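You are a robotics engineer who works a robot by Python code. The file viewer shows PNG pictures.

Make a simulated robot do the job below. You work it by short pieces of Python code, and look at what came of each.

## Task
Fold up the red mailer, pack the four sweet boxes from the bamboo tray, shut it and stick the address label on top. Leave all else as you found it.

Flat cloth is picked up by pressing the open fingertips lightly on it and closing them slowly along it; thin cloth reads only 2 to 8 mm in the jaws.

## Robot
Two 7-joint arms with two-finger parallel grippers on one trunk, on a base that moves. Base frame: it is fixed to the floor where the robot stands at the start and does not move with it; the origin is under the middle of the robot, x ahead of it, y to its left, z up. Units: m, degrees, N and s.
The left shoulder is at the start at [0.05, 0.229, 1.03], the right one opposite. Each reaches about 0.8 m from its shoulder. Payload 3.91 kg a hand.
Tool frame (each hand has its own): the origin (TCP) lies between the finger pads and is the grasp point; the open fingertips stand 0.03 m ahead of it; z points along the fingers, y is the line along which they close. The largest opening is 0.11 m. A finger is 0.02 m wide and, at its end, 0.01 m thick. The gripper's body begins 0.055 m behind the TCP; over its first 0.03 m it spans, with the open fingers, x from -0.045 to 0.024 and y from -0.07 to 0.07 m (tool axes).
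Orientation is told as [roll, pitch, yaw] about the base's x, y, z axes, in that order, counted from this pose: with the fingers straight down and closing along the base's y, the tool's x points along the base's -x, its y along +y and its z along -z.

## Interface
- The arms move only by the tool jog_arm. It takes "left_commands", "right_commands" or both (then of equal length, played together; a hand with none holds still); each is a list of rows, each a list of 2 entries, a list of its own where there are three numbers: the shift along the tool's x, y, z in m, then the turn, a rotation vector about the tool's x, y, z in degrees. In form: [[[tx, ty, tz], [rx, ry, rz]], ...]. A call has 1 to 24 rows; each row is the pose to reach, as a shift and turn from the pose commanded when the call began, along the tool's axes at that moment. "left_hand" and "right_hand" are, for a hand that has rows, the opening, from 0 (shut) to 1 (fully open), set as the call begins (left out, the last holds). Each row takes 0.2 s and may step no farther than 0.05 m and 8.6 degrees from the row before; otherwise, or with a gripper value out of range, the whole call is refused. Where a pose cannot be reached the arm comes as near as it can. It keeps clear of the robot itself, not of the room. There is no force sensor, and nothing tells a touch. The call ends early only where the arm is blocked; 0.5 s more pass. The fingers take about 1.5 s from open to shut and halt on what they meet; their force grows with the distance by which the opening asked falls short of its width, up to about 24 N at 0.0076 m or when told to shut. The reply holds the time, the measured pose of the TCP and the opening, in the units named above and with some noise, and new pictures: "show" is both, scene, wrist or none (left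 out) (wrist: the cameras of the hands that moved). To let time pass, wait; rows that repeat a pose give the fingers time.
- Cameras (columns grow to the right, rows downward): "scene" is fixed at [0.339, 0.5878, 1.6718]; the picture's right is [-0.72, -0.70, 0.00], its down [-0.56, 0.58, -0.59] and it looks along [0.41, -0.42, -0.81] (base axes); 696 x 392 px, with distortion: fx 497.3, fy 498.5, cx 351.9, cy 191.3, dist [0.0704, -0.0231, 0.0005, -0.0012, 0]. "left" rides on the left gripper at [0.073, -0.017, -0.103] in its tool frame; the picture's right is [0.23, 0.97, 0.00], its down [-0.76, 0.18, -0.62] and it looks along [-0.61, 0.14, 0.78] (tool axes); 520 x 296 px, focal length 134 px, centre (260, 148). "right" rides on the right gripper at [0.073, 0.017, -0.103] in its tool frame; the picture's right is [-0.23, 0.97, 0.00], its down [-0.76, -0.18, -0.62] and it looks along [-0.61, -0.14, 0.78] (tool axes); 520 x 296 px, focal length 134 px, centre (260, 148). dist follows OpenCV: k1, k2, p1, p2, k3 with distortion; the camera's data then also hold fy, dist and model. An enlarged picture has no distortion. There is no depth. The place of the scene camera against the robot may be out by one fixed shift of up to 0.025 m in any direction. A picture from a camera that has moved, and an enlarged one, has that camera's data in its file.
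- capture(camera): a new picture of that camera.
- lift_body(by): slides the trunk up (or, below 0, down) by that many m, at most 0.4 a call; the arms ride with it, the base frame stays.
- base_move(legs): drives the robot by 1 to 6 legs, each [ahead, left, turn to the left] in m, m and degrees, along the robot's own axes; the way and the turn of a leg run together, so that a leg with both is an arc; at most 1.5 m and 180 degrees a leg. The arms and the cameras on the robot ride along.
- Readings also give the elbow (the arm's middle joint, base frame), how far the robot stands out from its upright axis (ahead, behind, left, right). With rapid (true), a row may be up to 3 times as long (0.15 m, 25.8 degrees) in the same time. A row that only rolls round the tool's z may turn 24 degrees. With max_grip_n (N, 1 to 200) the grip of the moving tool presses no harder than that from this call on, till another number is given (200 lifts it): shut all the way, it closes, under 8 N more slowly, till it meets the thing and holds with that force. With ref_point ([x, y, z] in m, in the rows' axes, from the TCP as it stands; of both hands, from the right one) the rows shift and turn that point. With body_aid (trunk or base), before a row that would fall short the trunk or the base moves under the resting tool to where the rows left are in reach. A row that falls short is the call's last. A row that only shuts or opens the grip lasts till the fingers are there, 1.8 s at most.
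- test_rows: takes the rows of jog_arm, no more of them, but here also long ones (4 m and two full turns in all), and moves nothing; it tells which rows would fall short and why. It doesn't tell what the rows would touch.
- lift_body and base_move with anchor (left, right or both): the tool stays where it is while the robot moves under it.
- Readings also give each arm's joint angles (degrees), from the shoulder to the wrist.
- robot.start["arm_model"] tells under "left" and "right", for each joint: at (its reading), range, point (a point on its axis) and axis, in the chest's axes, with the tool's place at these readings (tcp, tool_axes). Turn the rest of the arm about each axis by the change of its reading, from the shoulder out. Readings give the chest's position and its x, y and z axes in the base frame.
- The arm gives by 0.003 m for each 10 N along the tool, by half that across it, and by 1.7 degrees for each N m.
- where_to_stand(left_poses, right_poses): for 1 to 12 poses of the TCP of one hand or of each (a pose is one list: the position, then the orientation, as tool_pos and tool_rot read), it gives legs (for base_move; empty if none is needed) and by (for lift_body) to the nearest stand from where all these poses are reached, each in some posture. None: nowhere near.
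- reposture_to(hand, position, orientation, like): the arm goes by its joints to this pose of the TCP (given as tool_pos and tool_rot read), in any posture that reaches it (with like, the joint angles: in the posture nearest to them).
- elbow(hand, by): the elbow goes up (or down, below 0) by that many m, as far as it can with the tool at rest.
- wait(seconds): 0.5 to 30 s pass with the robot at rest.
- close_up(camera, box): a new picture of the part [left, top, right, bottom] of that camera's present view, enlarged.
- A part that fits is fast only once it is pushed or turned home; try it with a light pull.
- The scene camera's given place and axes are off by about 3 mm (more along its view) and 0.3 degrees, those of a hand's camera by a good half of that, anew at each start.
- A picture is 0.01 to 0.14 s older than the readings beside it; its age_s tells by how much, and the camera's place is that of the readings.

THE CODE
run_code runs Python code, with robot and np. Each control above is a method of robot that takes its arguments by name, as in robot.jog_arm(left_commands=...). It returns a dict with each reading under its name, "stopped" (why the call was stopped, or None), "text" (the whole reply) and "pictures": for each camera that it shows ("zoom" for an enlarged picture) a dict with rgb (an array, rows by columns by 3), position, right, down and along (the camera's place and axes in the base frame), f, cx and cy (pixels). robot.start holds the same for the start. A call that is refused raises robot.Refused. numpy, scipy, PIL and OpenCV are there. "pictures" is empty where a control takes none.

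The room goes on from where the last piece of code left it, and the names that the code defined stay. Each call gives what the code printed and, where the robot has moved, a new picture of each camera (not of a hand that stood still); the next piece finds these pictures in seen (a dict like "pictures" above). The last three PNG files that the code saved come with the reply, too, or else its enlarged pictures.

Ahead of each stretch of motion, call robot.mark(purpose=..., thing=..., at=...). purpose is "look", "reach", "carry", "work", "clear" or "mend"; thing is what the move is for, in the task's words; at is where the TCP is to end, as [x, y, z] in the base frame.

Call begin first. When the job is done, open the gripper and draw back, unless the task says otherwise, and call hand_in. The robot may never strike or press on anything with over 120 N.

Request:
begin()

```text
The code runs in /workdir/runs/start0.
time_s: 0.0
left_tool_pos: [0.3659, 0.1984, 1.0115]
left_tool_rot: [0.0, -0.1, 0.0]
left_finger_gap: 0.1099
left_joint angles: [97.3, 48.4, -64.6, 115.3, -71.0, 115.2, -107.7]
left_elbow: [0.2653, 0.4488, 1.066]
right_tool_pos: [0.4136, -0.0481, 1.0068]
right_tool_rot: [0.1, 0.0, 0.0]
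right_finger_gap: 0.1099
right_joint angles: [119.7, 22.2, -96.2, 95.6, -62.3, 92.7, -107.5]
right_elbow: [0.3079, -0.328, 1.1724]
trunk travel left (down, up): [-0.25, 0.253]
robot x, y, heading: [0.0016, -0.0028, -0.1]
stands out: [0.459, 0.295, 0.517, 0.387]
chest position: [-0.001, -0.0003, 1.0301]
chest axes: [[1.0, 0.0, 0.0], [0.0, 1.0, 0.0], [0.0, 0.0, 1.0]]
at 0 s; pictures: scene, right, left
```

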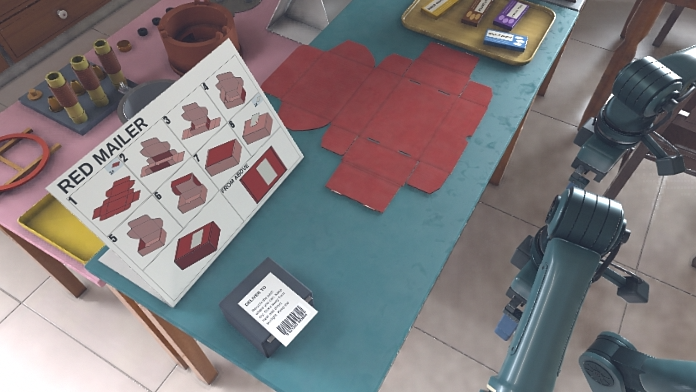

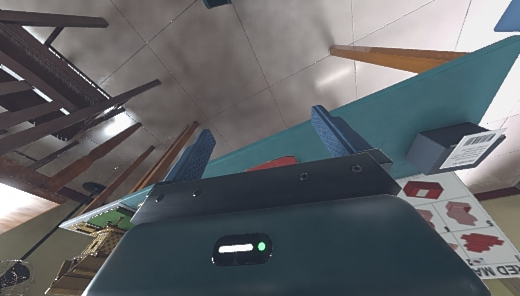

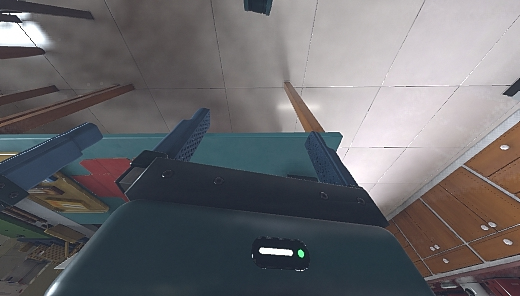

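```python
from PIL import Image
import cv2
print(robot.start.keys())
print({k:v for k,v in robot.start['pictures']['scene'].items() if k!='rgb'})
print(robot.start['arm_model'])
def zoom(cam,box,name=None):
    r=robot.close_up(camera=cam,box=box)
    p=r['pictures']['zoom']
    if name: Image.fromarray(p['rgb']).save(name)
    return p
z1=zoom('scene',[40,30,310,310],'z1.png')
z2=zoom('scene',[250,20,510,220],'z2.png')
z3=zoom('scene',[390,0,570,80],'z3.png')
print(z1['rgb'].shape,{k:v for k,v in z1.items() if k!='rgb'})
```

```text
dict_keys(['stopped', 'text', 'time_s', 'left_tool_pos', 'left_tool_rot', 'left_finger_gap', 'left_joint angles', 'left_elbow', 'right_tool_pos', 'right_tool_rot', 'right_finger_gap', 'right_joint angles', 'right_elbow', 'trunk travel left (down, up)', 'robot x, y, heading', 'stands out', 'chest position', 'chest axes', 'pictures', 'arm_model'])
{'position': array([0.339 , 0.5878, 1.6718]), 'right': array([-0.7177, -0.6964,  0.    ]), 'down': array([-0.5627,  0.5799, -0.5891]), 'along': array([ 0.4102, -0.4228, -0.808 ]), 'f': 497.3, 'cx': 351.9, 'cy': 191.3, 'fy': 498.5, 'dist': array([ 0.0704, -0.0231,  0.0005, -0.0012,  0.    ]), 'model': 'radial', 'age_s': 0.085}
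{'left': {'at': [97.35, 48.44, -64.65, 115.33, -70.96, 115.16, -107.69], 'range': [[-66.0, 170.0], [-23.0, 147.0], [-147.0, 147.0], [2.0, 144.0], [-164.0, 164.0], [-115.0, 115.0], [-172.0, 172.0]], 'point': [[0.05, 0.1646, 0.0], [0.05, 0.229, 0.0], [0.1112, 0.2986, 0.0079], [0.2663, 0.449, 0.0365], [0.3099, 0.3746, 0.0833], [0.366, 0.1988, 0.1702], [0.366, 0.1987, 0.1152]], 'axis': [[0.0, -1.0, 0.0], [-0.1279, 0.0, 0.9918], [-0.658, -0.7482, -0.0849], [0.4334, -0.2841, -0.8553], [-0.2751, 0.862, -0.4257], [0.9526, 0.3041, 0.0002], [-0.0004, 0.0005, 1.0]], 'slides': [False, False, False, False, False, False, False], 'tcp': [0.3661, 0.1987, -0.0198], 'tool_axes': [[-1.0, -0.0003, -0.0004], [-0.0003, 1.0, -0.0005], [0.0004, -0.0005, -1.0]]}, 'right': {'at': [119.66, 22.24, -96.24, 95.59, -62.3, 92.67, -107.47], 'range': [[-66.0, 170.0], [-23.0, 147.0], [-147.0, 147.0], [2.0, 144.0], [-164.0, 164.0], [-115.0, 115.0], [-172.0, 172.0]], 'point': [[0.05, -0.1646, 0.0], [0.05, -0.229, 0.0], [0.1248, -0.2642, 0.0426], [0.307, -0.3279, 0.1438], [0.3526, -0.2422, 0.1576], [0.4139, -0.0479, 0.1671], [0.4139, -0.0479, 0.1121]], 'axis': [[0.0, -1.0, 0.0], [0.4949, 0.0, -0.869], [0.8043, -0.3784, 0.4581], [-0.4562, 0.1007, 0.8842], [0.3005, 0.9526, 0.0466], [-0.9537, 0.3009, -0.0006], [0.0006, -0.0001, -1.0]], 'slides': [False, False, False, False, False, False, False], 'tcp': [0.414, -0.0479, -0.0229], 'tool_axes': [[-1.0, 0.0008, -0.0006], [0.0008, 1.0, -0.0001], [0.0006, -0.0001, -1.0]]}}
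(390, 696, 3) {'position': array([0.339 , 0.5878, 1.6718]), 'right': array([-0.7177, -0.6964,  0.    ]), 'down': array([-0.5627,  0.5799, -0.5891]), 'along': array([ 0.4102, -0.4228, -0.808 ]), 'f': 697.8, 'cx': 498.8, 'cy': 224.0, 'age_s': 0.085}
at 0 s; pictures: z1.png, z2.png, z3.png
```

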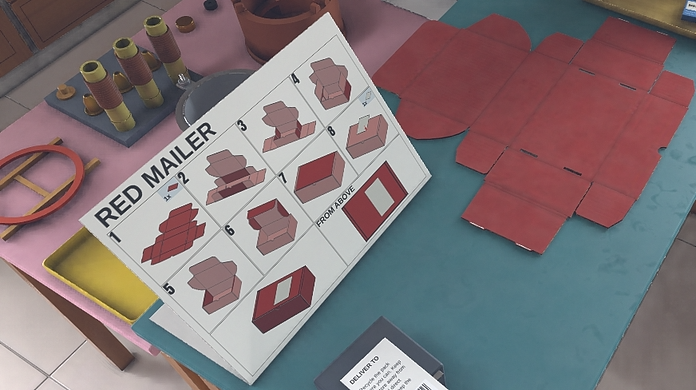

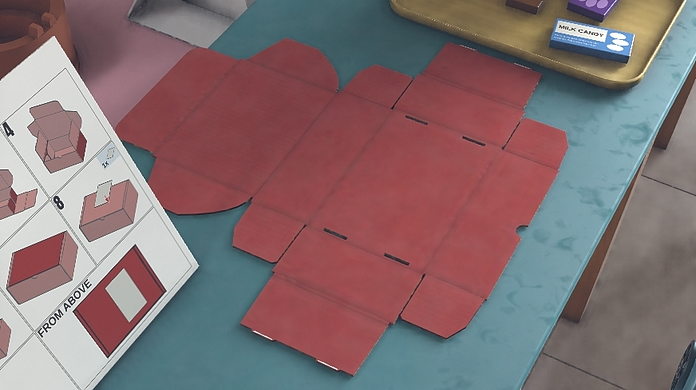

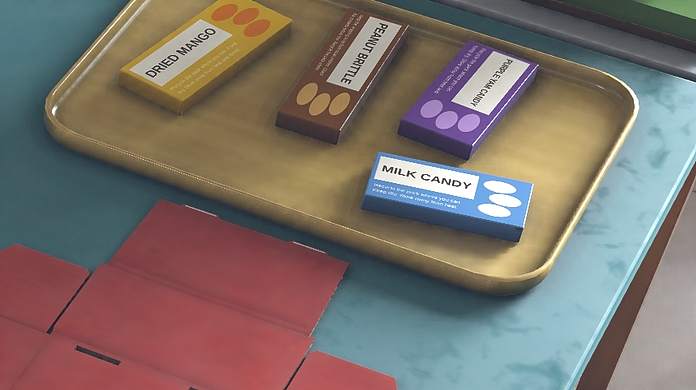

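```python
z=zoom('scene',[80,130,210,220],'z1.png')
z=zoom('scene',[170,60,290,150],'z2.png')
z=zoom('scene',[110,165,250,280],'z3.png')
```

```text
at 0 s; pictures: z1.png, z2.png, z3.png
```

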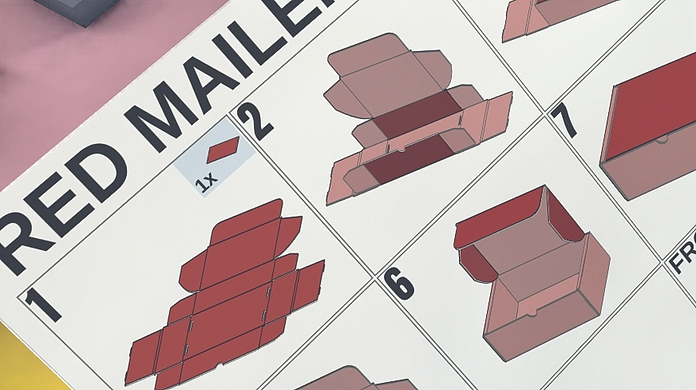

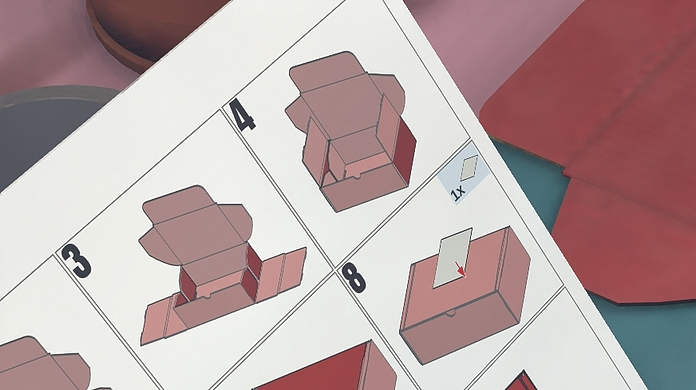

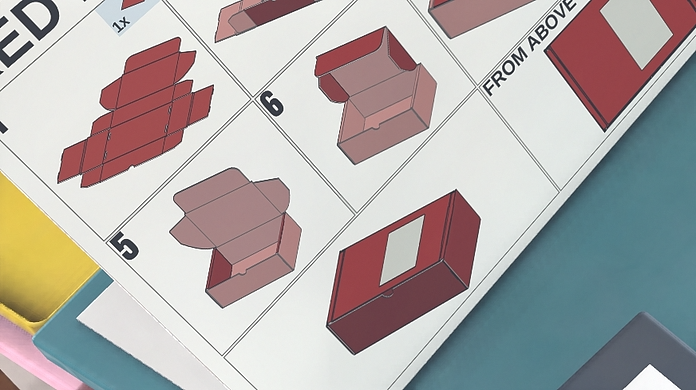

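```python
def ray(p,u,v):
    if 'dist' in p and p.get('dist') is not None:
        K=np.array([[p['f'],0,p['cx']],[0,p.get('fy',p['f']),p['cy']],[0,0,1]])
        x,y=cv2.undistortPoints(np.array([[[u,v]]],float),K,np.array(p['dist']))[0,0]
    else:
        x,y=(u-p['cx'])/p['f'],(v-p['cy'])/p['f']
    d=np.array(p['along'])+x*np.array(p['right'])+y*np.array(p['down'])
    return np.array(p['position']),d/np.linalg.norm(d)
def onz(p,u,v,z):
    o,d=ray(p,u,v); return o+d*(z-o[2])/d[2]
def proj(p,P):
    P=np.asarray(P,float); q=P-np.array(p['position'])
    zc=q@np.array(p['along']); x=q@np.array(p['right'])/zc; y=q@np.array(p['down'])/zc
    if p.get('dist') is not None:
        k1,k2,p1,p2,k3=p['dist']; r2=x*x+y*y; s=1+k1*r2+k2*r2*r2+k3*r2**3
        x,y=x*s+2*p1*x*y+p2*(r2+2*x*x), y*s+p1*(r2+2*y*y)+2*p2*x*y
    return np.stack([p['f']*x+p['cx'],p.get('fy',p['f'])*y+p['cy']],-1)
def tri(obs):
    A=np.zeros((3,3));b=np.zeros(3);rs=[]
    for p,u,v in obs:
        o,d=ray(p,u,v);M=np.eye(3)-np.outer(d,d);A+=M;b+=M@o;rs.append((o,M))
    X=np.linalg.solve(A,b)
    return X,[float(np.linalg.norm(M@(X-o))) for o,M in rs]
S0=robot.start['pictures']['scene']; L0=robot.start['pictures']['left']; R0=robot.start['pictures']['right']
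# mosaic of scene at 5x
def mosaic(boxes):
    return [zoom('scene',b) for b in boxes]
tiles=[]
for x in range(40,320,90):
    for y in range(30,320,50):
        tiles.append(zoom('scene',[x,y,x+116,y+65]))
def render(tiles,P):
    H,W=P.shape[:2]
    out=np.zeros((H,W,3),np.uint8);best=np.full((H,W),-1e9)
    for t in tiles:
        uv=proj(t,P).astype(np.float32); h,w=t['rgb'].shape[:2]
        m=np.minimum(np.minimum(uv[...,0],w-1-uv[...,0]),np.minimum(uv[...,1],h-1-uv[...,1]))
        im=cv2.remap(t['rgb'],uv[...,0],uv[...,1],cv2.INTER_LINEAR)
        s=(m>best)&(m>0); out[s]=im[s];best[s]=m[s]
    return out
c=[(46,189),(228,39),(303,157),(173,306)]
dirs=[ray(S0,*q)[1] for q in c]
al=S0['along']
pts=np.array([[d@S0['right']/(d@al),d@S0['down']/(d@al)] for d in dirs],np.float32)
W,H=1500,1100
Hm=cv2.getPerspectiveTransform(np.array([[0,0],[W,0],[W,H],[0,H]],np.float32),pts)
uu,vv=np.meshgrid(np.arange(W),np.arange(H))
q=np.stack([uu,vv,np.ones_like(uu)],-1)@Hm.T; q=q[...,:2]/q[...,2:]
P=S0['position']+al+q[...,:1]*S0['right']+q[...,1:]*S0['down']
Image.fromarray(render(tiles,P)).save('sign.png')
```

```text
at 0 s; pictures: sign.png
```

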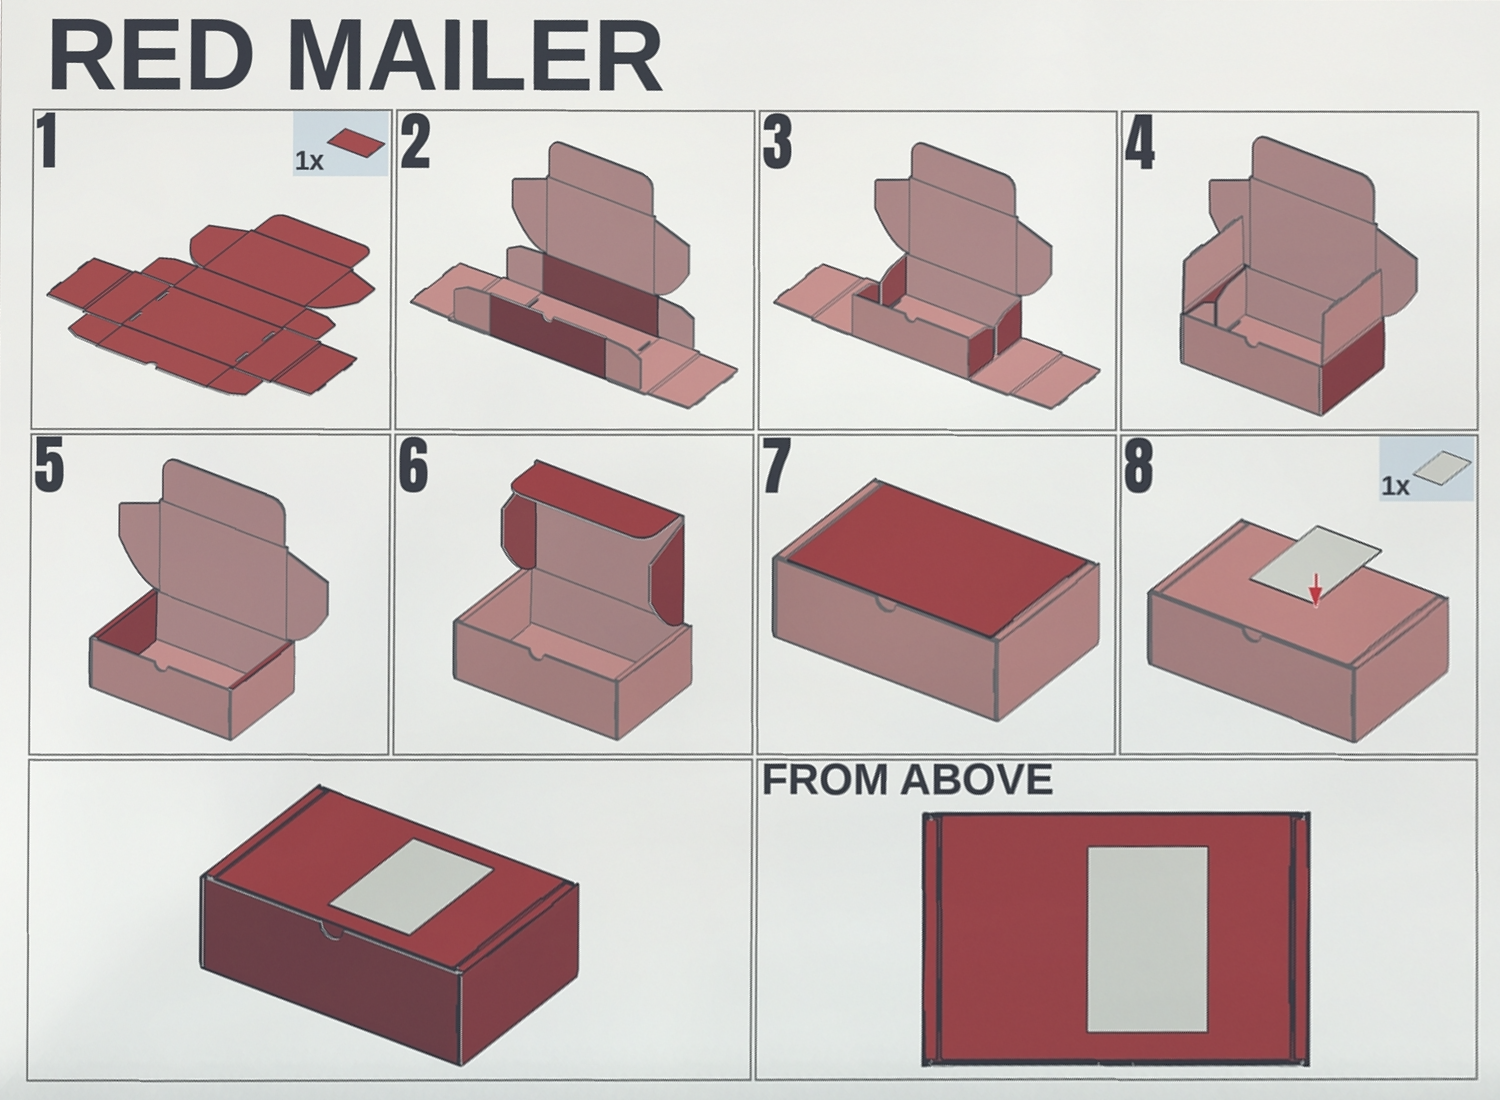

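```python
zr1=zoom('right',[380,90,520,200],'z1.png')
zl1=zoom('left',[0,110,170,230],'z2.png')
zs1=zoom('scene',[205,250,345,365],'z3.png')
```

```text
at 0 s; pictures: z1.png, z2.png, z3.png
```

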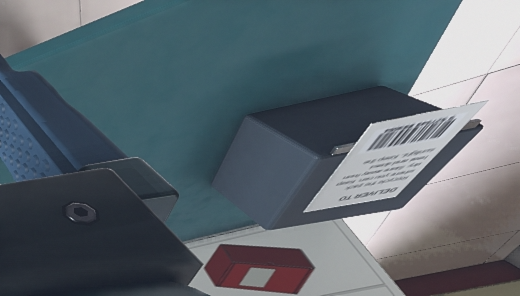

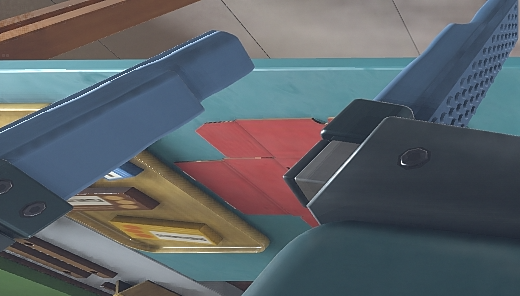

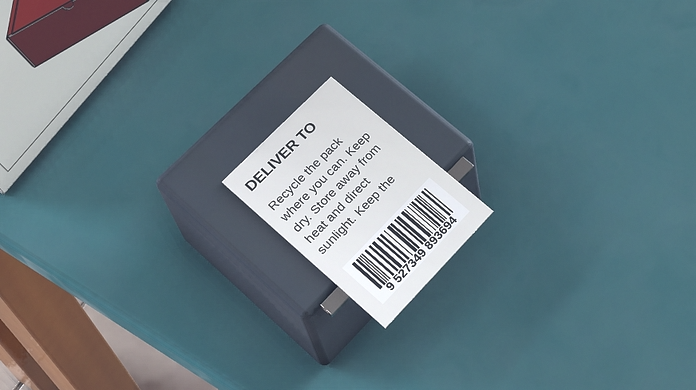

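```python
np.set_printoptions(precision=4,suppress=True)
for a,b in [((331,77),(304,211)),((222,181),(402,208)),((386,328),(489,101)),((494,211),(371,124))]:
    print(tri([(zs1,*a),(zr1,*b)]))
# mailer: side flap far corner & near
for a,b in [((541,72),(175,163)),((567,134),(196,131)),((568,146),(205,123))]:
    print(tri([(z2,*a),(zl1,*b)]))
for k in ['left','right']:
    print({a:b for a,b in robot.start['pictures'][k].items() if a!='rgb'})
zs2=zoom('scene',[440,240,600,380],'z1.png')
zs3=zoom('scene',[540,130,696,240],'z2.png')
zl2=zoom('left',[280,100,400,190],'z3.png')
```

```text
(array([0.7302, 0.395 , 0.8534]), [0.003878450178408222, 0.003878450178408309])
(array([0.7264, 0.4706, 0.8622]), [0.0014649097932440344, 0.0014649097932440808])
(array([0.6094, 0.4629, 0.8542]), [0.002124230091641963, 0.0021242300916419397])
(array([0.6147, 0.3856, 0.8541]), [0.002560061271413674, 0.002560061271413601])
(array([ 0.8618, -0.4461,  0.7741]), [0.005216955269328225, 0.005216955269328538])
(array([ 0.7576, -0.3559,  0.7837]), [0.005031242926274216, 0.00503124292627419])
(array([ 0.7469, -0.3462,  0.7761]), [0.004799701605019863, 0.004799701605020025])
{'position': array([0.2932, 0.1834, 1.1121]), 'right': array([-0.2282,  0.9736, -0.0018]), 'down': array([0.7613, 0.1795, 0.623 ]), 'along': array([ 0.6069,  0.1407, -0.7822]), 'f': 134.3, 'cx': 260.0, 'cy': 148.0, 'age_s': 0.074}
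{'position': array([ 0.34  , -0.0307,  1.1097]), 'right': array([0.2278, 0.9738, 0.0009]), 'down': array([ 0.7608, -0.1785,  0.624 ]), 'along': array([ 0.6078, -0.1414, -0.7814]), 'f': 134.3, 'cx': 260.0, 'cy': 148.0, 'age_s': 0.084}
at 0 s; pictures: z1.png, z2.png, z3.png
```

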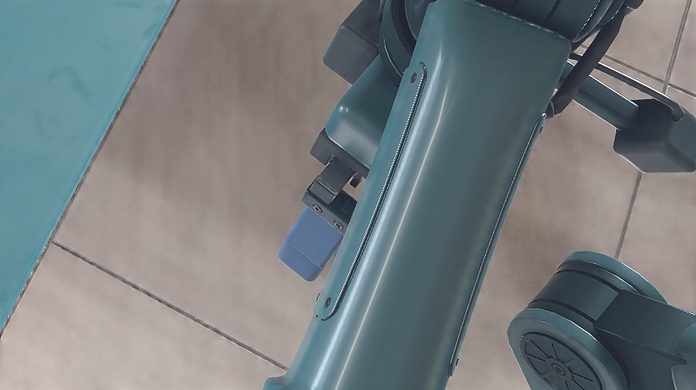

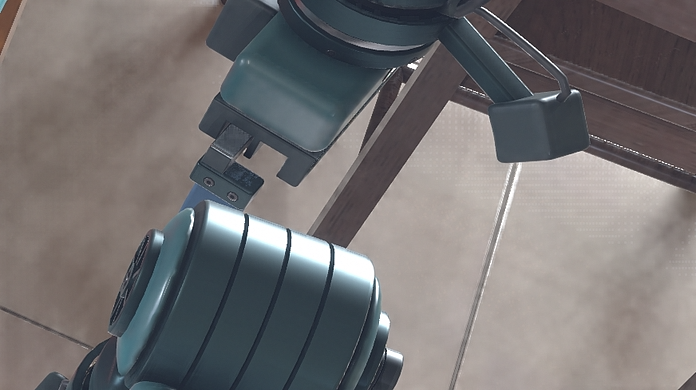

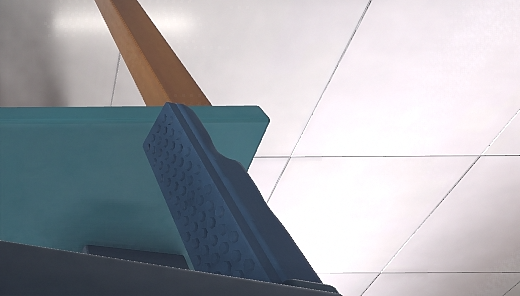

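```python
from PIL import ImageDraw
def scene_tiles(x0,y0,x1,y1,w=116,h=65):
    T=[]
    for x in np.arange(x0,x1-w*0.2,w*0.85):
        for y in np.arange(y0,y1-h*0.2,h*0.85):
            xx=int(min(x,696-w));yy=int(min(y,392-h))
            T.append(zoom('scene',[xx,yy,xx+w,yy+h]))
    return T
SH=np.zeros(3)
def shifted(t):
    t=dict(t); t['position']=np.array(t['position'])+SH; return t
def ortho(tiles,xr,yr,z,res=0.0005,name='o.png',step=0.05):
    xs=np.arange(xr[1],xr[0],-res); ys=np.arange(yr[1],yr[0],-res)
    X,Y=np.meshgrid(xs,ys,indexing='ij')
    P=np.stack([X,Y,np.full_like(X,z)],-1)
    im=Image.fromarray(render(tiles,P)); d=ImageDraw.Draw(im,'RGBA')
    for x in np.arange(np.ceil(xr[0]/step)*step,xr[1],step):
        v=(xr[1]-x)/res; d.line([(0,v),(im.width,v)],fill=(255,255,0,70)); d.text((2,v),'%.2f'%x,fill=(255,255,0,255))
    for y in np.arange(np.ceil(yr[0]/step)*step,yr[1],step):
        u=(yr[1]-y)/res; d.line([(u,0),(u,im.height)],fill=(255,255,0,70)); d.text((u,2),'%.2f'%y,fill=(255,255,0,255))
    im.save(name); return im
T0=scene_tiles(200,0,620,392)
ortho(T0,(0.5,1.3),(-0.85,0.65),0.775,0.001,'o1.png',0.1)
ortho(T0,(0.62,1.22),(-0.5,0.15),0.775,0.0005,'o2.png')
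```

```text
at 0 s; pictures: o1.png, o2.png
```

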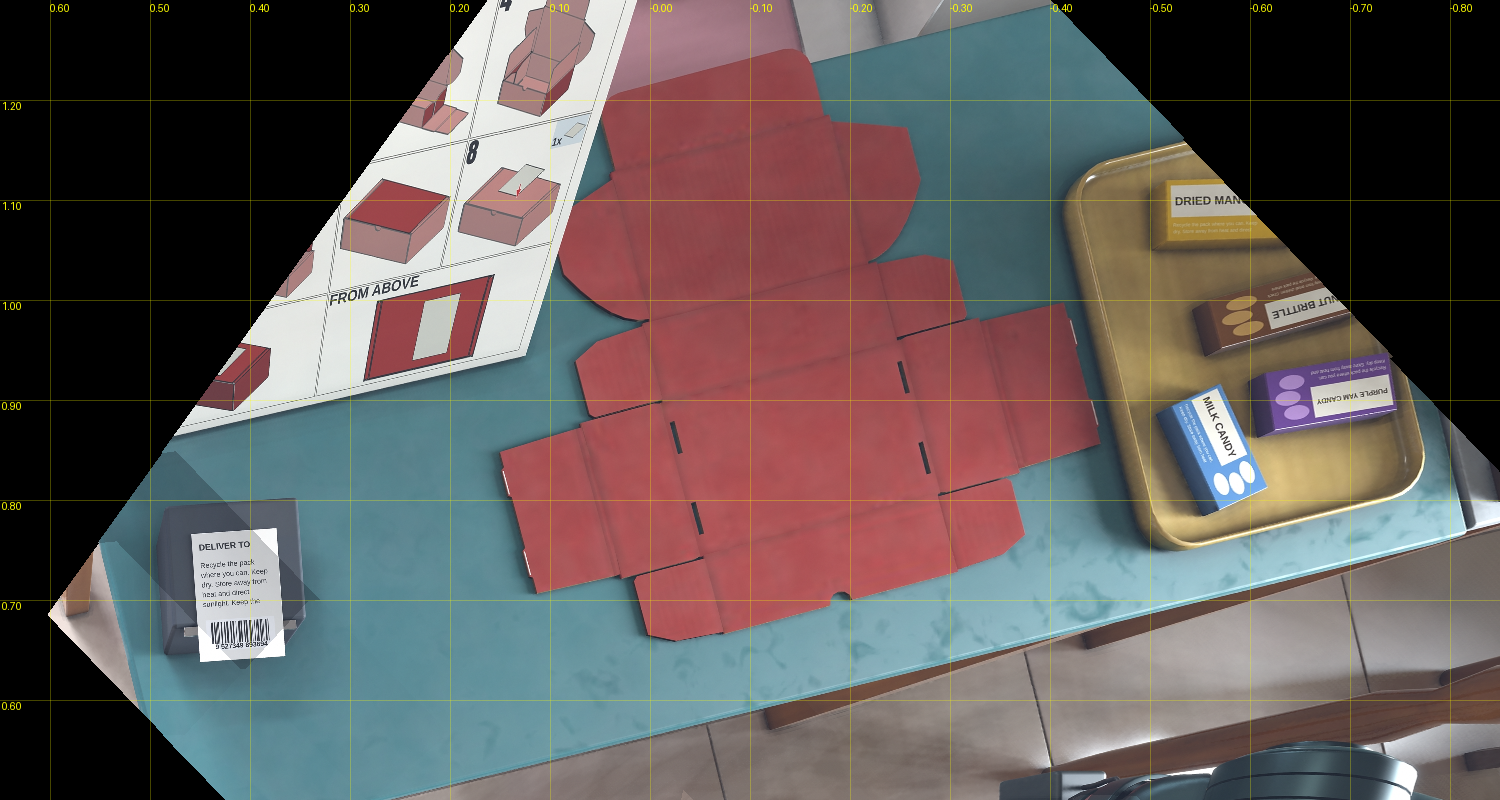

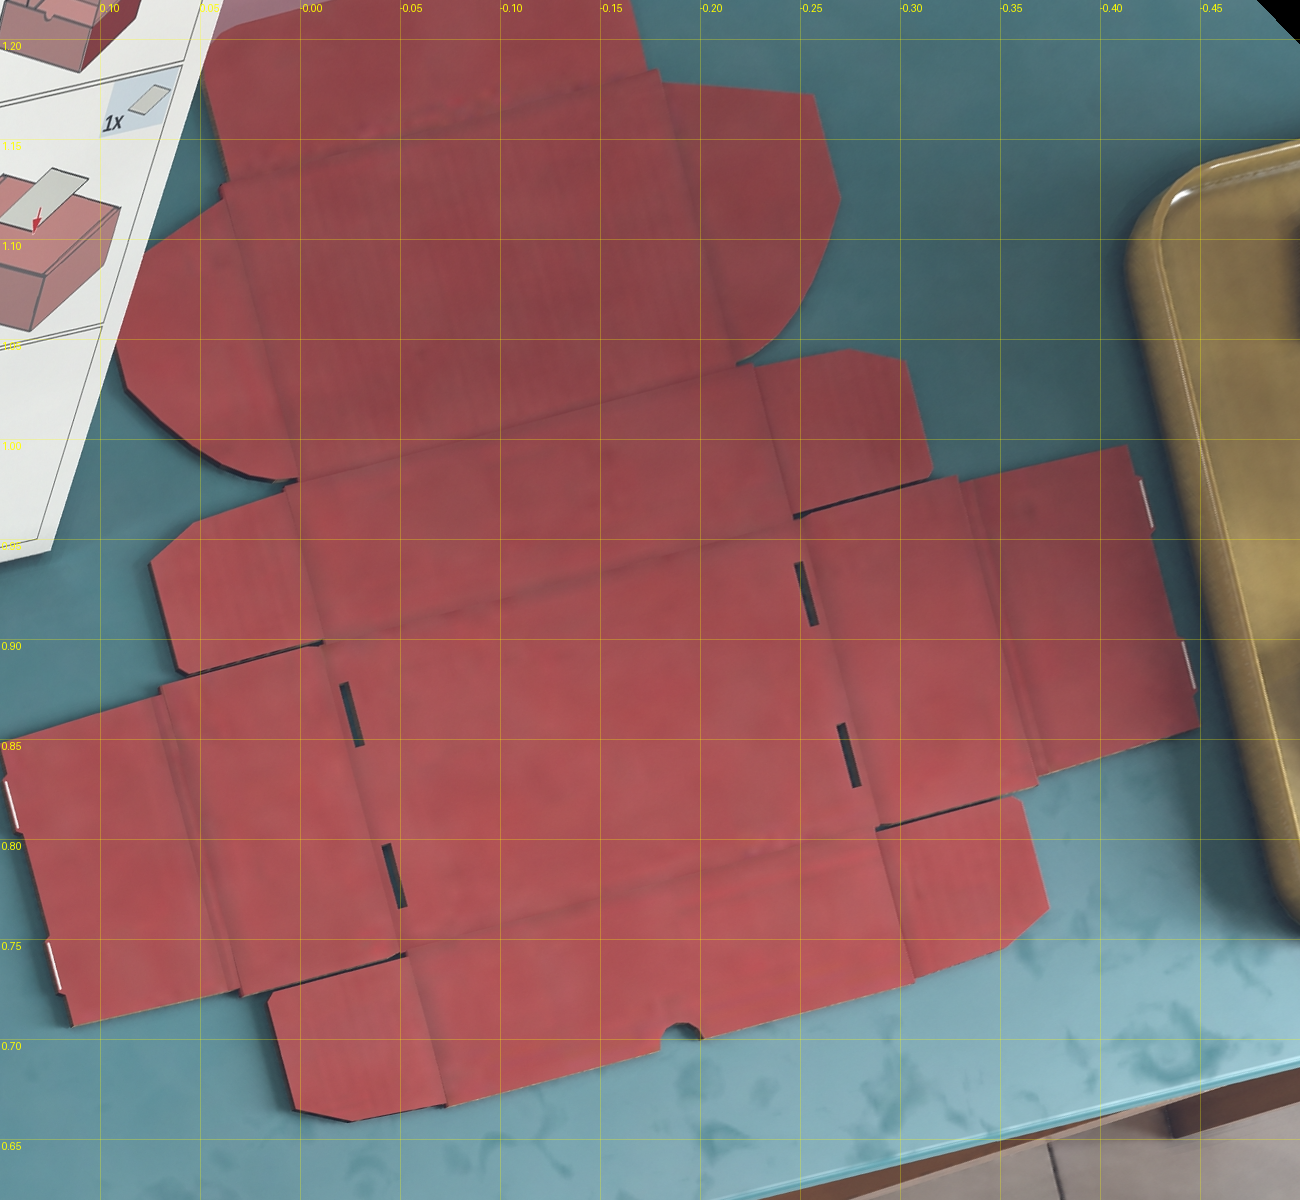

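```python
za=zoom('scene',[450,0,696,300],'z1.png')
zb=zoom('right',[0,0,260,200],'z2.png')
zc=zoom('scene',[315,125,435,220],'z3.png')
for q in [(497,184),(543,95),(209,381)]:
    print(q,onz(S0,*q,0))
for q in [(158,81),(107,22),(196,123),(330,48),(217,6)]:
    print('R',q,onz(R0,*q,0))
for q in [(133,85),(286,82),(258,14),(93,14),(57,88)]:
    print('L',q,onz(L0,*q,0))
```

```text
(497, 184) [ 0.7782 -0.7371  0.    ]
(543, 95) [ 0.9276 -1.332   0.    ]
(209, 381) [0.9928 0.5737 0.    ]
R (158, 81) [ 0.3961 -0.8345  0.    ]
R (107, 22) [ 0.0435 -0.9096  0.    ]
R (196, 123) [ 0.7819 -0.7378  0.    ]
R (330, 48) [0.4826 0.4139 0.    ]
R (217, 6) [ 0.1325 -0.2343  0.    ]
L (133, 85) [ 0.7759 -0.7125  0.    ]
L (286, 82) [0.4858 0.4295 0.    ]
L (258, 14) [0.1749 0.1415 0.    ]
L (93, 14) [ 0.3972 -0.8077  0.    ]
L (57, 88) [ 0.9363 -1.3002  0.    ]
at 0 s; pictures: z1.png, z2.png, z3.png
```

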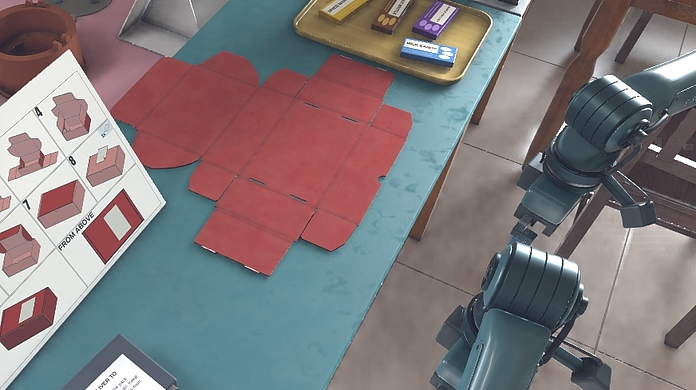

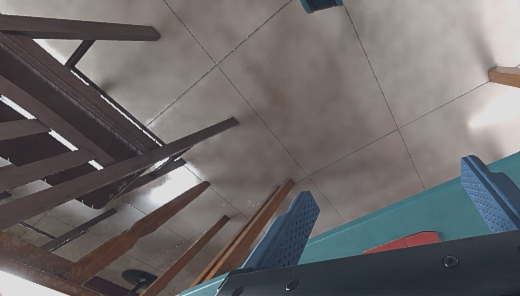

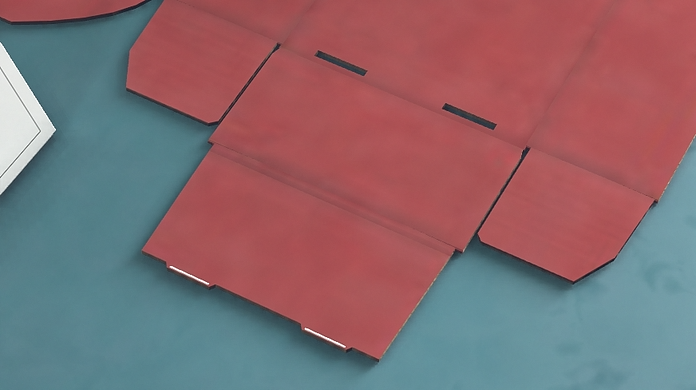

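```python
from scipy.spatial.transform import Rotation as Rot, Slerp
from scipy.optimize import least_squares
RD=np.diag([-1.,1,-1])
def rpy2R(r): return Rot.from_euler('xyz',r,degrees=True).as_matrix()@RD
def R2rpy(R): return Rot.from_matrix(R@RD).as_euler('xyz',degrees=True)
def rx(a): return Rot.from_euler('x',a,degrees=True).as_matrix()
def ry(a): return Rot.from_euler('y',a,degrees=True).as_matrix()
def rz(a): return Rot.from_euler('z',a,degrees=True).as_matrix()
AM=robot.start['arm_model']
def fk(h,q,allp=False):
    m=AM[h]; R=np.eye(3); t=np.zeros(3); pts=[]
    for i in range(7):
        p=np.array(m['point'][i]); a=np.array(m['axis'][i]); a=a/np.linalg.norm(a)
        pts.append(R@p+t)
        Ri=Rot.from_rotvec(a*np.radians(q[i]-m['at'][i])).as_matrix()
        t=t+R@(p-Ri@p); R=R@Ri
    P=R@np.array(m['tcp'])+t; Rt=R@np.array(m['tool_axes']).T
    return (P,Rt,pts) if allp else (P,Rt)
def ik(h,P,R,q0,w=0.002):
    lo,hi=np.array(AM[h]['range']).T
    q0=np.clip(q0,lo+1,hi-1)
    def f(q):
        p,r=fk(h,q)
        return np.r_[(p-P)*100,Rot.from_matrix(r@R.T).as_rotvec()*20,(q-q0)*w]
    s=least_squares(f,q0,bounds=(lo,hi),max_nfev=60)
    return s.x,np.linalg.norm(s.fun[:3])/100,np.degrees(np.linalg.norm(s.fun[3:6])/20)
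for h in AM:
    pt=np.array(AM[h]['point']); print(h,np.linalg.norm(pt[3]-pt[1]),np.linalg.norm(pt[5]-pt[3]),np.linalg.norm(np.array(AM[h]['tcp'])-pt[5]))
q0=np.array(AM['right']['at'])
for D in (0.45,0.5):
  for zc in (1.03,1.12,1.2):
    print('D',D,'chest',zc)
    for (u,v,w,yaw) in [(-0.105,-0.06,0.03,-90),(-0.04,-0.06,0.11,-90),(0.12,-0.14,0.03,0),(0,-0.24,0.03,0),(0,-0.05,0.2,0)]:
        q,e,er=ik('right',np.array([D+u,v,0.775+w-zc]),rz(yaw)@RD,q0+np.array([0,0,0,0,0,0,-yaw]))
        print('  ',(u,v,w,yaw),q.round(0),round(e,4),round(er,1))
f1=zoom('left',[160,100,247,150],'z1.png')
f2=zoom('left',[40,115,127,165],'z2.png')
f3=zoom('scene',[485,300,535,345],'z3.png')
```

```text
left 0.3106733654499529 0.30069223468523426 0.19000005263157166
right 0.31065841369581476 0.3006168657943197 0.19000002631578766
D 0.45 chest 1.03
   (-0.105, -0.06, 0.03, -90) [ 102.   26. -109.  120.  -87.   72.    1.] 0.0 0.0
   (-0.04, -0.06, 0.11, -90) [ 109.   25. -104.  106.  -74.   80.  -13.] 0.0 0.0
   (0.12, -0.14, 0.03, 0) [  97.   22. -109.   68.  -78.   77. -137.] 0.0 0.0
   (0, -0.24, 0.03, 0) [ 103.   51. -114.  105.  -85.   75. -128.] 0.0 0.0
   (0, -0.05, 0.2, 0) [ 116.   21.  -99.   90.  -66.   90. -112.] 0.0 0.0
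D 0.45 chest 1.12
   (-0.105, -0.06, 0.03, -90) [  91.   23. -115.  115. -101.   67.    3.] 0.0 0.0
   (-0.04, -0.06, 0.11, -90) [ 101.   24. -110.  106.  -85.   72.  -11.] 0.0 0.0
   (0.12, -0.14, 0.03, 0) [  88.   19. -112.   63.  -81.   69. -138.] 0.0 0.0
   (0, -0.24, 0.03, 0) [  94.   47. -119.  101.  -92.   64. -127.] 0.0 0.0
   (0, -0.05, 0.2, 0) [ 108.   21. -105.   95.  -74.   81. -109.] 0.0 0.0
D 0.45 chest 1.2
   (-0.105, -0.06, 0.03, -90) [  80.   21. -119.  107. -110.   62.    3.] 0.0 0.0
   (-0.04, -0.06, 0.11, -90) [  92.   21. -115.  102.  -94.   66.  -10.] 0.0 0.0
   (0.12, -0.14, 0.03, 0) [  79.   14. -114.   52.  -82.   62. -142.] 0.0 0.0
   (0, -0.24, 0.03, 0) [  85.   42. -122.   93.  -97.   55. -126.] 0.0 0.0
   (0, -0.05, 0.2, 0) [ 100.   20. -110.   96.  -81.   73. -108.] 0.0 0.0
D 0.5 chest 1.03
   (-0.105, -0.06, 0.03, -90) [ 102.   25. -110.  109.  -84.   73.   -8.] 0.0 0.0
   (-0.04, -0.06, 0.11, -90) [ 108.   22. -105.   94.  -74.   81.  -22.] 0.0 0.0
   (0.12, -0.14, 0.03, 0) [  93.   12. -108.   46.  -75.   80. -149.] 0.0 0.0
   (0, -0.24, 0.03, 0) [ 101.   44. -112.   92.  -82.   75. -135.] 0.0 0.0
   (0, -0.05, 0.2, 0) [ 113.   16. -100.   77.  -68.   92. -121.] 0.0 0.0
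D 0.5 chest 1.12
   (-0.105, -0.06, 0.03, -90) [  92.   22. -115.  105.  -95.   66.   -7.] 0.0 0.0
   (-0.04, -0.06, 0.11, -90) [  99.   21. -110.   94.  -82.   73.  -20.] 0.0 0.0
   (0.12, -0.14, 0.03, 0) [  84.    9. -110.   38.  -77.   73. -152.] 0.0 0.0
   (0, -0.24, 0.03, 0) [  92.   41. -117.   88.  -87.   65. -135.] 0.0 0.0
   (0, -0.05, 0.2, 0) [ 106.   17. -105.   82.  -73.   83. -118.] 0.0 0.0
D 0.5 chest 1.2
   (-0.105, -0.06, 0.03, -90) [  82.   19. -119.   97. -103.   60.   -7.] 0.0 0.0
   (-0.04, -0.06, 0.11, -90) [  91.   19. -115.   90.  -89.   66.  -20.] 0.0 0.0
   (0.12, -0.14, 0.03, 0) [  72.   -4. -109.    9.  -75.   69. -166.] 0.0006 0.1
   (0, -0.24, 0.03, 0) [  83.   37. -119.   79.  -90.   57. -136.] 0.0 0.0
   (0, -0.05, 0.2, 0) [  99.   17. -109.   82.  -79.   75. -117.] 0.0 0.0
at 0 s; pictures: z1.png, z2.png, z3.png
```

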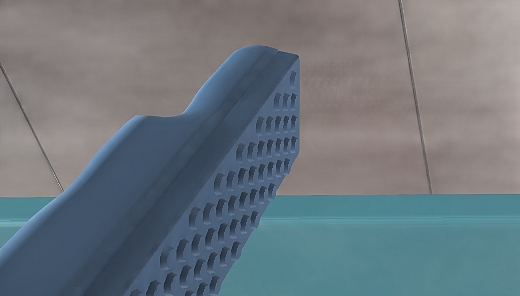

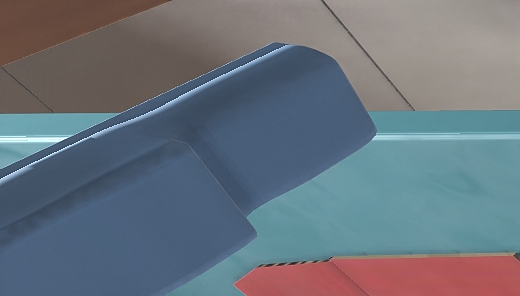

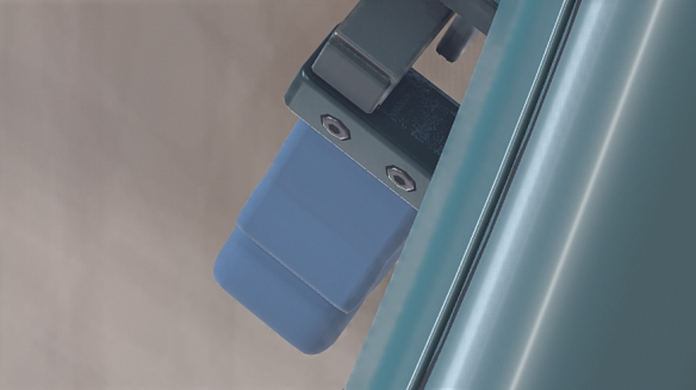

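```python
YAW0=14.5
B0=np.array([0.852,-0.151])
stand=B0-0.49*np.array([np.cos(np.radians(YAW0)),np.sin(np.radians(YAW0))])
th=np.radians(YAW0)
d=rz(-YAW0/2)[:2,:2]@(stand-np.array([0.0016,-0.0028]))/(np.sin(th/2)/(th/2))
print(stand,d)
robot.mark(purpose='reach',thing='red mailer',at=[0.79,-0.22,1.09])
r=robot.lift_body(by=0.08)
r=robot.base_move(legs=[[float(d[0]),float(d[1]),YAW0]])
print(r['text'])
```

```text
[ 0.3776 -0.2737] [ 0.3397 -0.317 ]
time_s: 4.9
left_tool_pos: [0.6874, 0.0172, 1.0898]
left_tool_rot: [0.0, 0.0, 14.1]
left_finger_gap: 0.1099
left_joint angles: [97.7, 48.4, -64.8, 115.2, -70.8, 115.2, -107.8]
left_elbow: [0.5307, 0.2355, 1.1478]
right_tool_pos: [0.7931, -0.2109, 1.0862]
right_tool_rot: [0.1, -0.1, 13.9]
right_finger_gap: 0.1099
right_joint angles: [119.9, 22.2, -96.3, 95.4, -62.1, 92.7, -107.6]
right_elbow: [0.7565, -0.5077, 1.2567]
trunk travel left (down, up): [-0.329, 0.174]
robot x, y, heading: [0.3794, -0.2676, 14.0]
stands out: [0.459, 0.295, 0.518, 0.386]
chest position: [0.3807, -0.2652, 1.1089]
chest axes: [[0.9701, 0.2428, 0.0002], [-0.2428, 0.9701, -0.0003], [-0.0003, 0.0002, 1.0]]
at 5 s; pictures: scene, right, left
```

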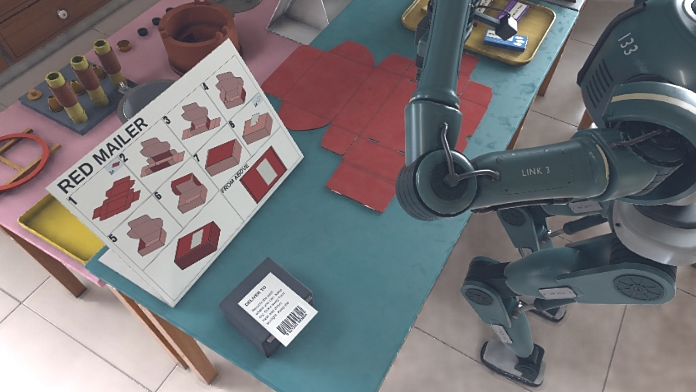

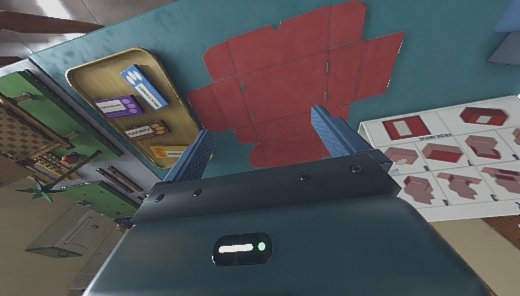

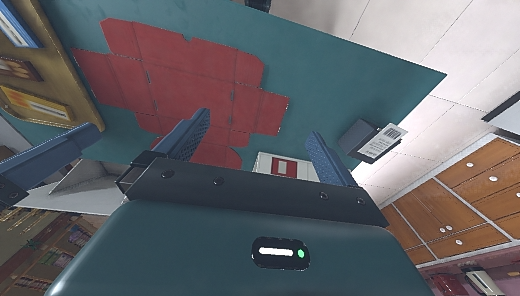

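```python
def hand_tiles(cam,x0,y0,x1,y1,w=130,h=74):
    T=[]
    for x in np.arange(x0,x1-w*0.15,w*0.85):
        for y in np.arange(y0,y1-h*0.15,h*0.85):
            xx=int(min(x,520-w));yy=int(min(y,296-h))
            T.append(zoom(cam,[xx,yy,xx+w,yy+h]))
    return T
TR=hand_tiles('right',60,0,420,190,104,59)
TL=hand_tiles('left',0,0,420,180,104,59)
# box frame
BOX={'o':np.array([0.852,-0.151,0.775]),'yaw':14.5}
def W(u,v=None,w=None):
    p=np.array([u,v,w],float) if v is not None else np.asarray(u,float)
    return BOX['o']+p@rz(BOX['yaw']).T
def Bf(P): return (np.asarray(P,float)-BOX['o'])@rz(BOX['yaw'])
def orthoB(tiles,ur,vr,w,res=0.0005,name=None,step=0.05,lines=None):
    us=np.arange(ur[1],ur[0],-res); vs=np.arange(vr[1],vr[0],-res)
    U,V=np.meshgrid(us,vs,indexing='ij')
    arr=render(tiles,W(np.stack([U,V,np.full_like(U,w)],-1)))
    if name:
        im=Image.fromarray(arr); d=ImageDraw.Draw(im,'RGBA')
        for x in np.arange(np.ceil(ur[0]/step)*step,ur[1],step):
            v=(ur[1]-x)/res; d.line([(0,v),(im.width,v)],fill=(255,255,0,60)); d.text((2,v),'%.2f'%x,fill=(255,255,0,255))
        for y in np.arange(np.ceil(vr[0]/step)*step,vr[1],step):
            u=(vr[1]-y)/res; d.line([(u,0),(u,im.height)],fill=(255,255,0,60)); d.text((u,2),'%.2f'%y,fill=(255,255,0,255))
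        im.save(name)
    return arr
a=orthoB(TR,(-0.2,0.3),(-0.33,0.33),0,name='o1.png')
b=orthoB(TL,(-0.2,0.3),(-0.33,0.33),0,name='o2.png')
c=orthoB(T0,(-0.2,0.42),(-0.33,0.33),0,name='o3.png')
```

```text
at 5 s; pictures: o1.png, o2.png, o3.png
```

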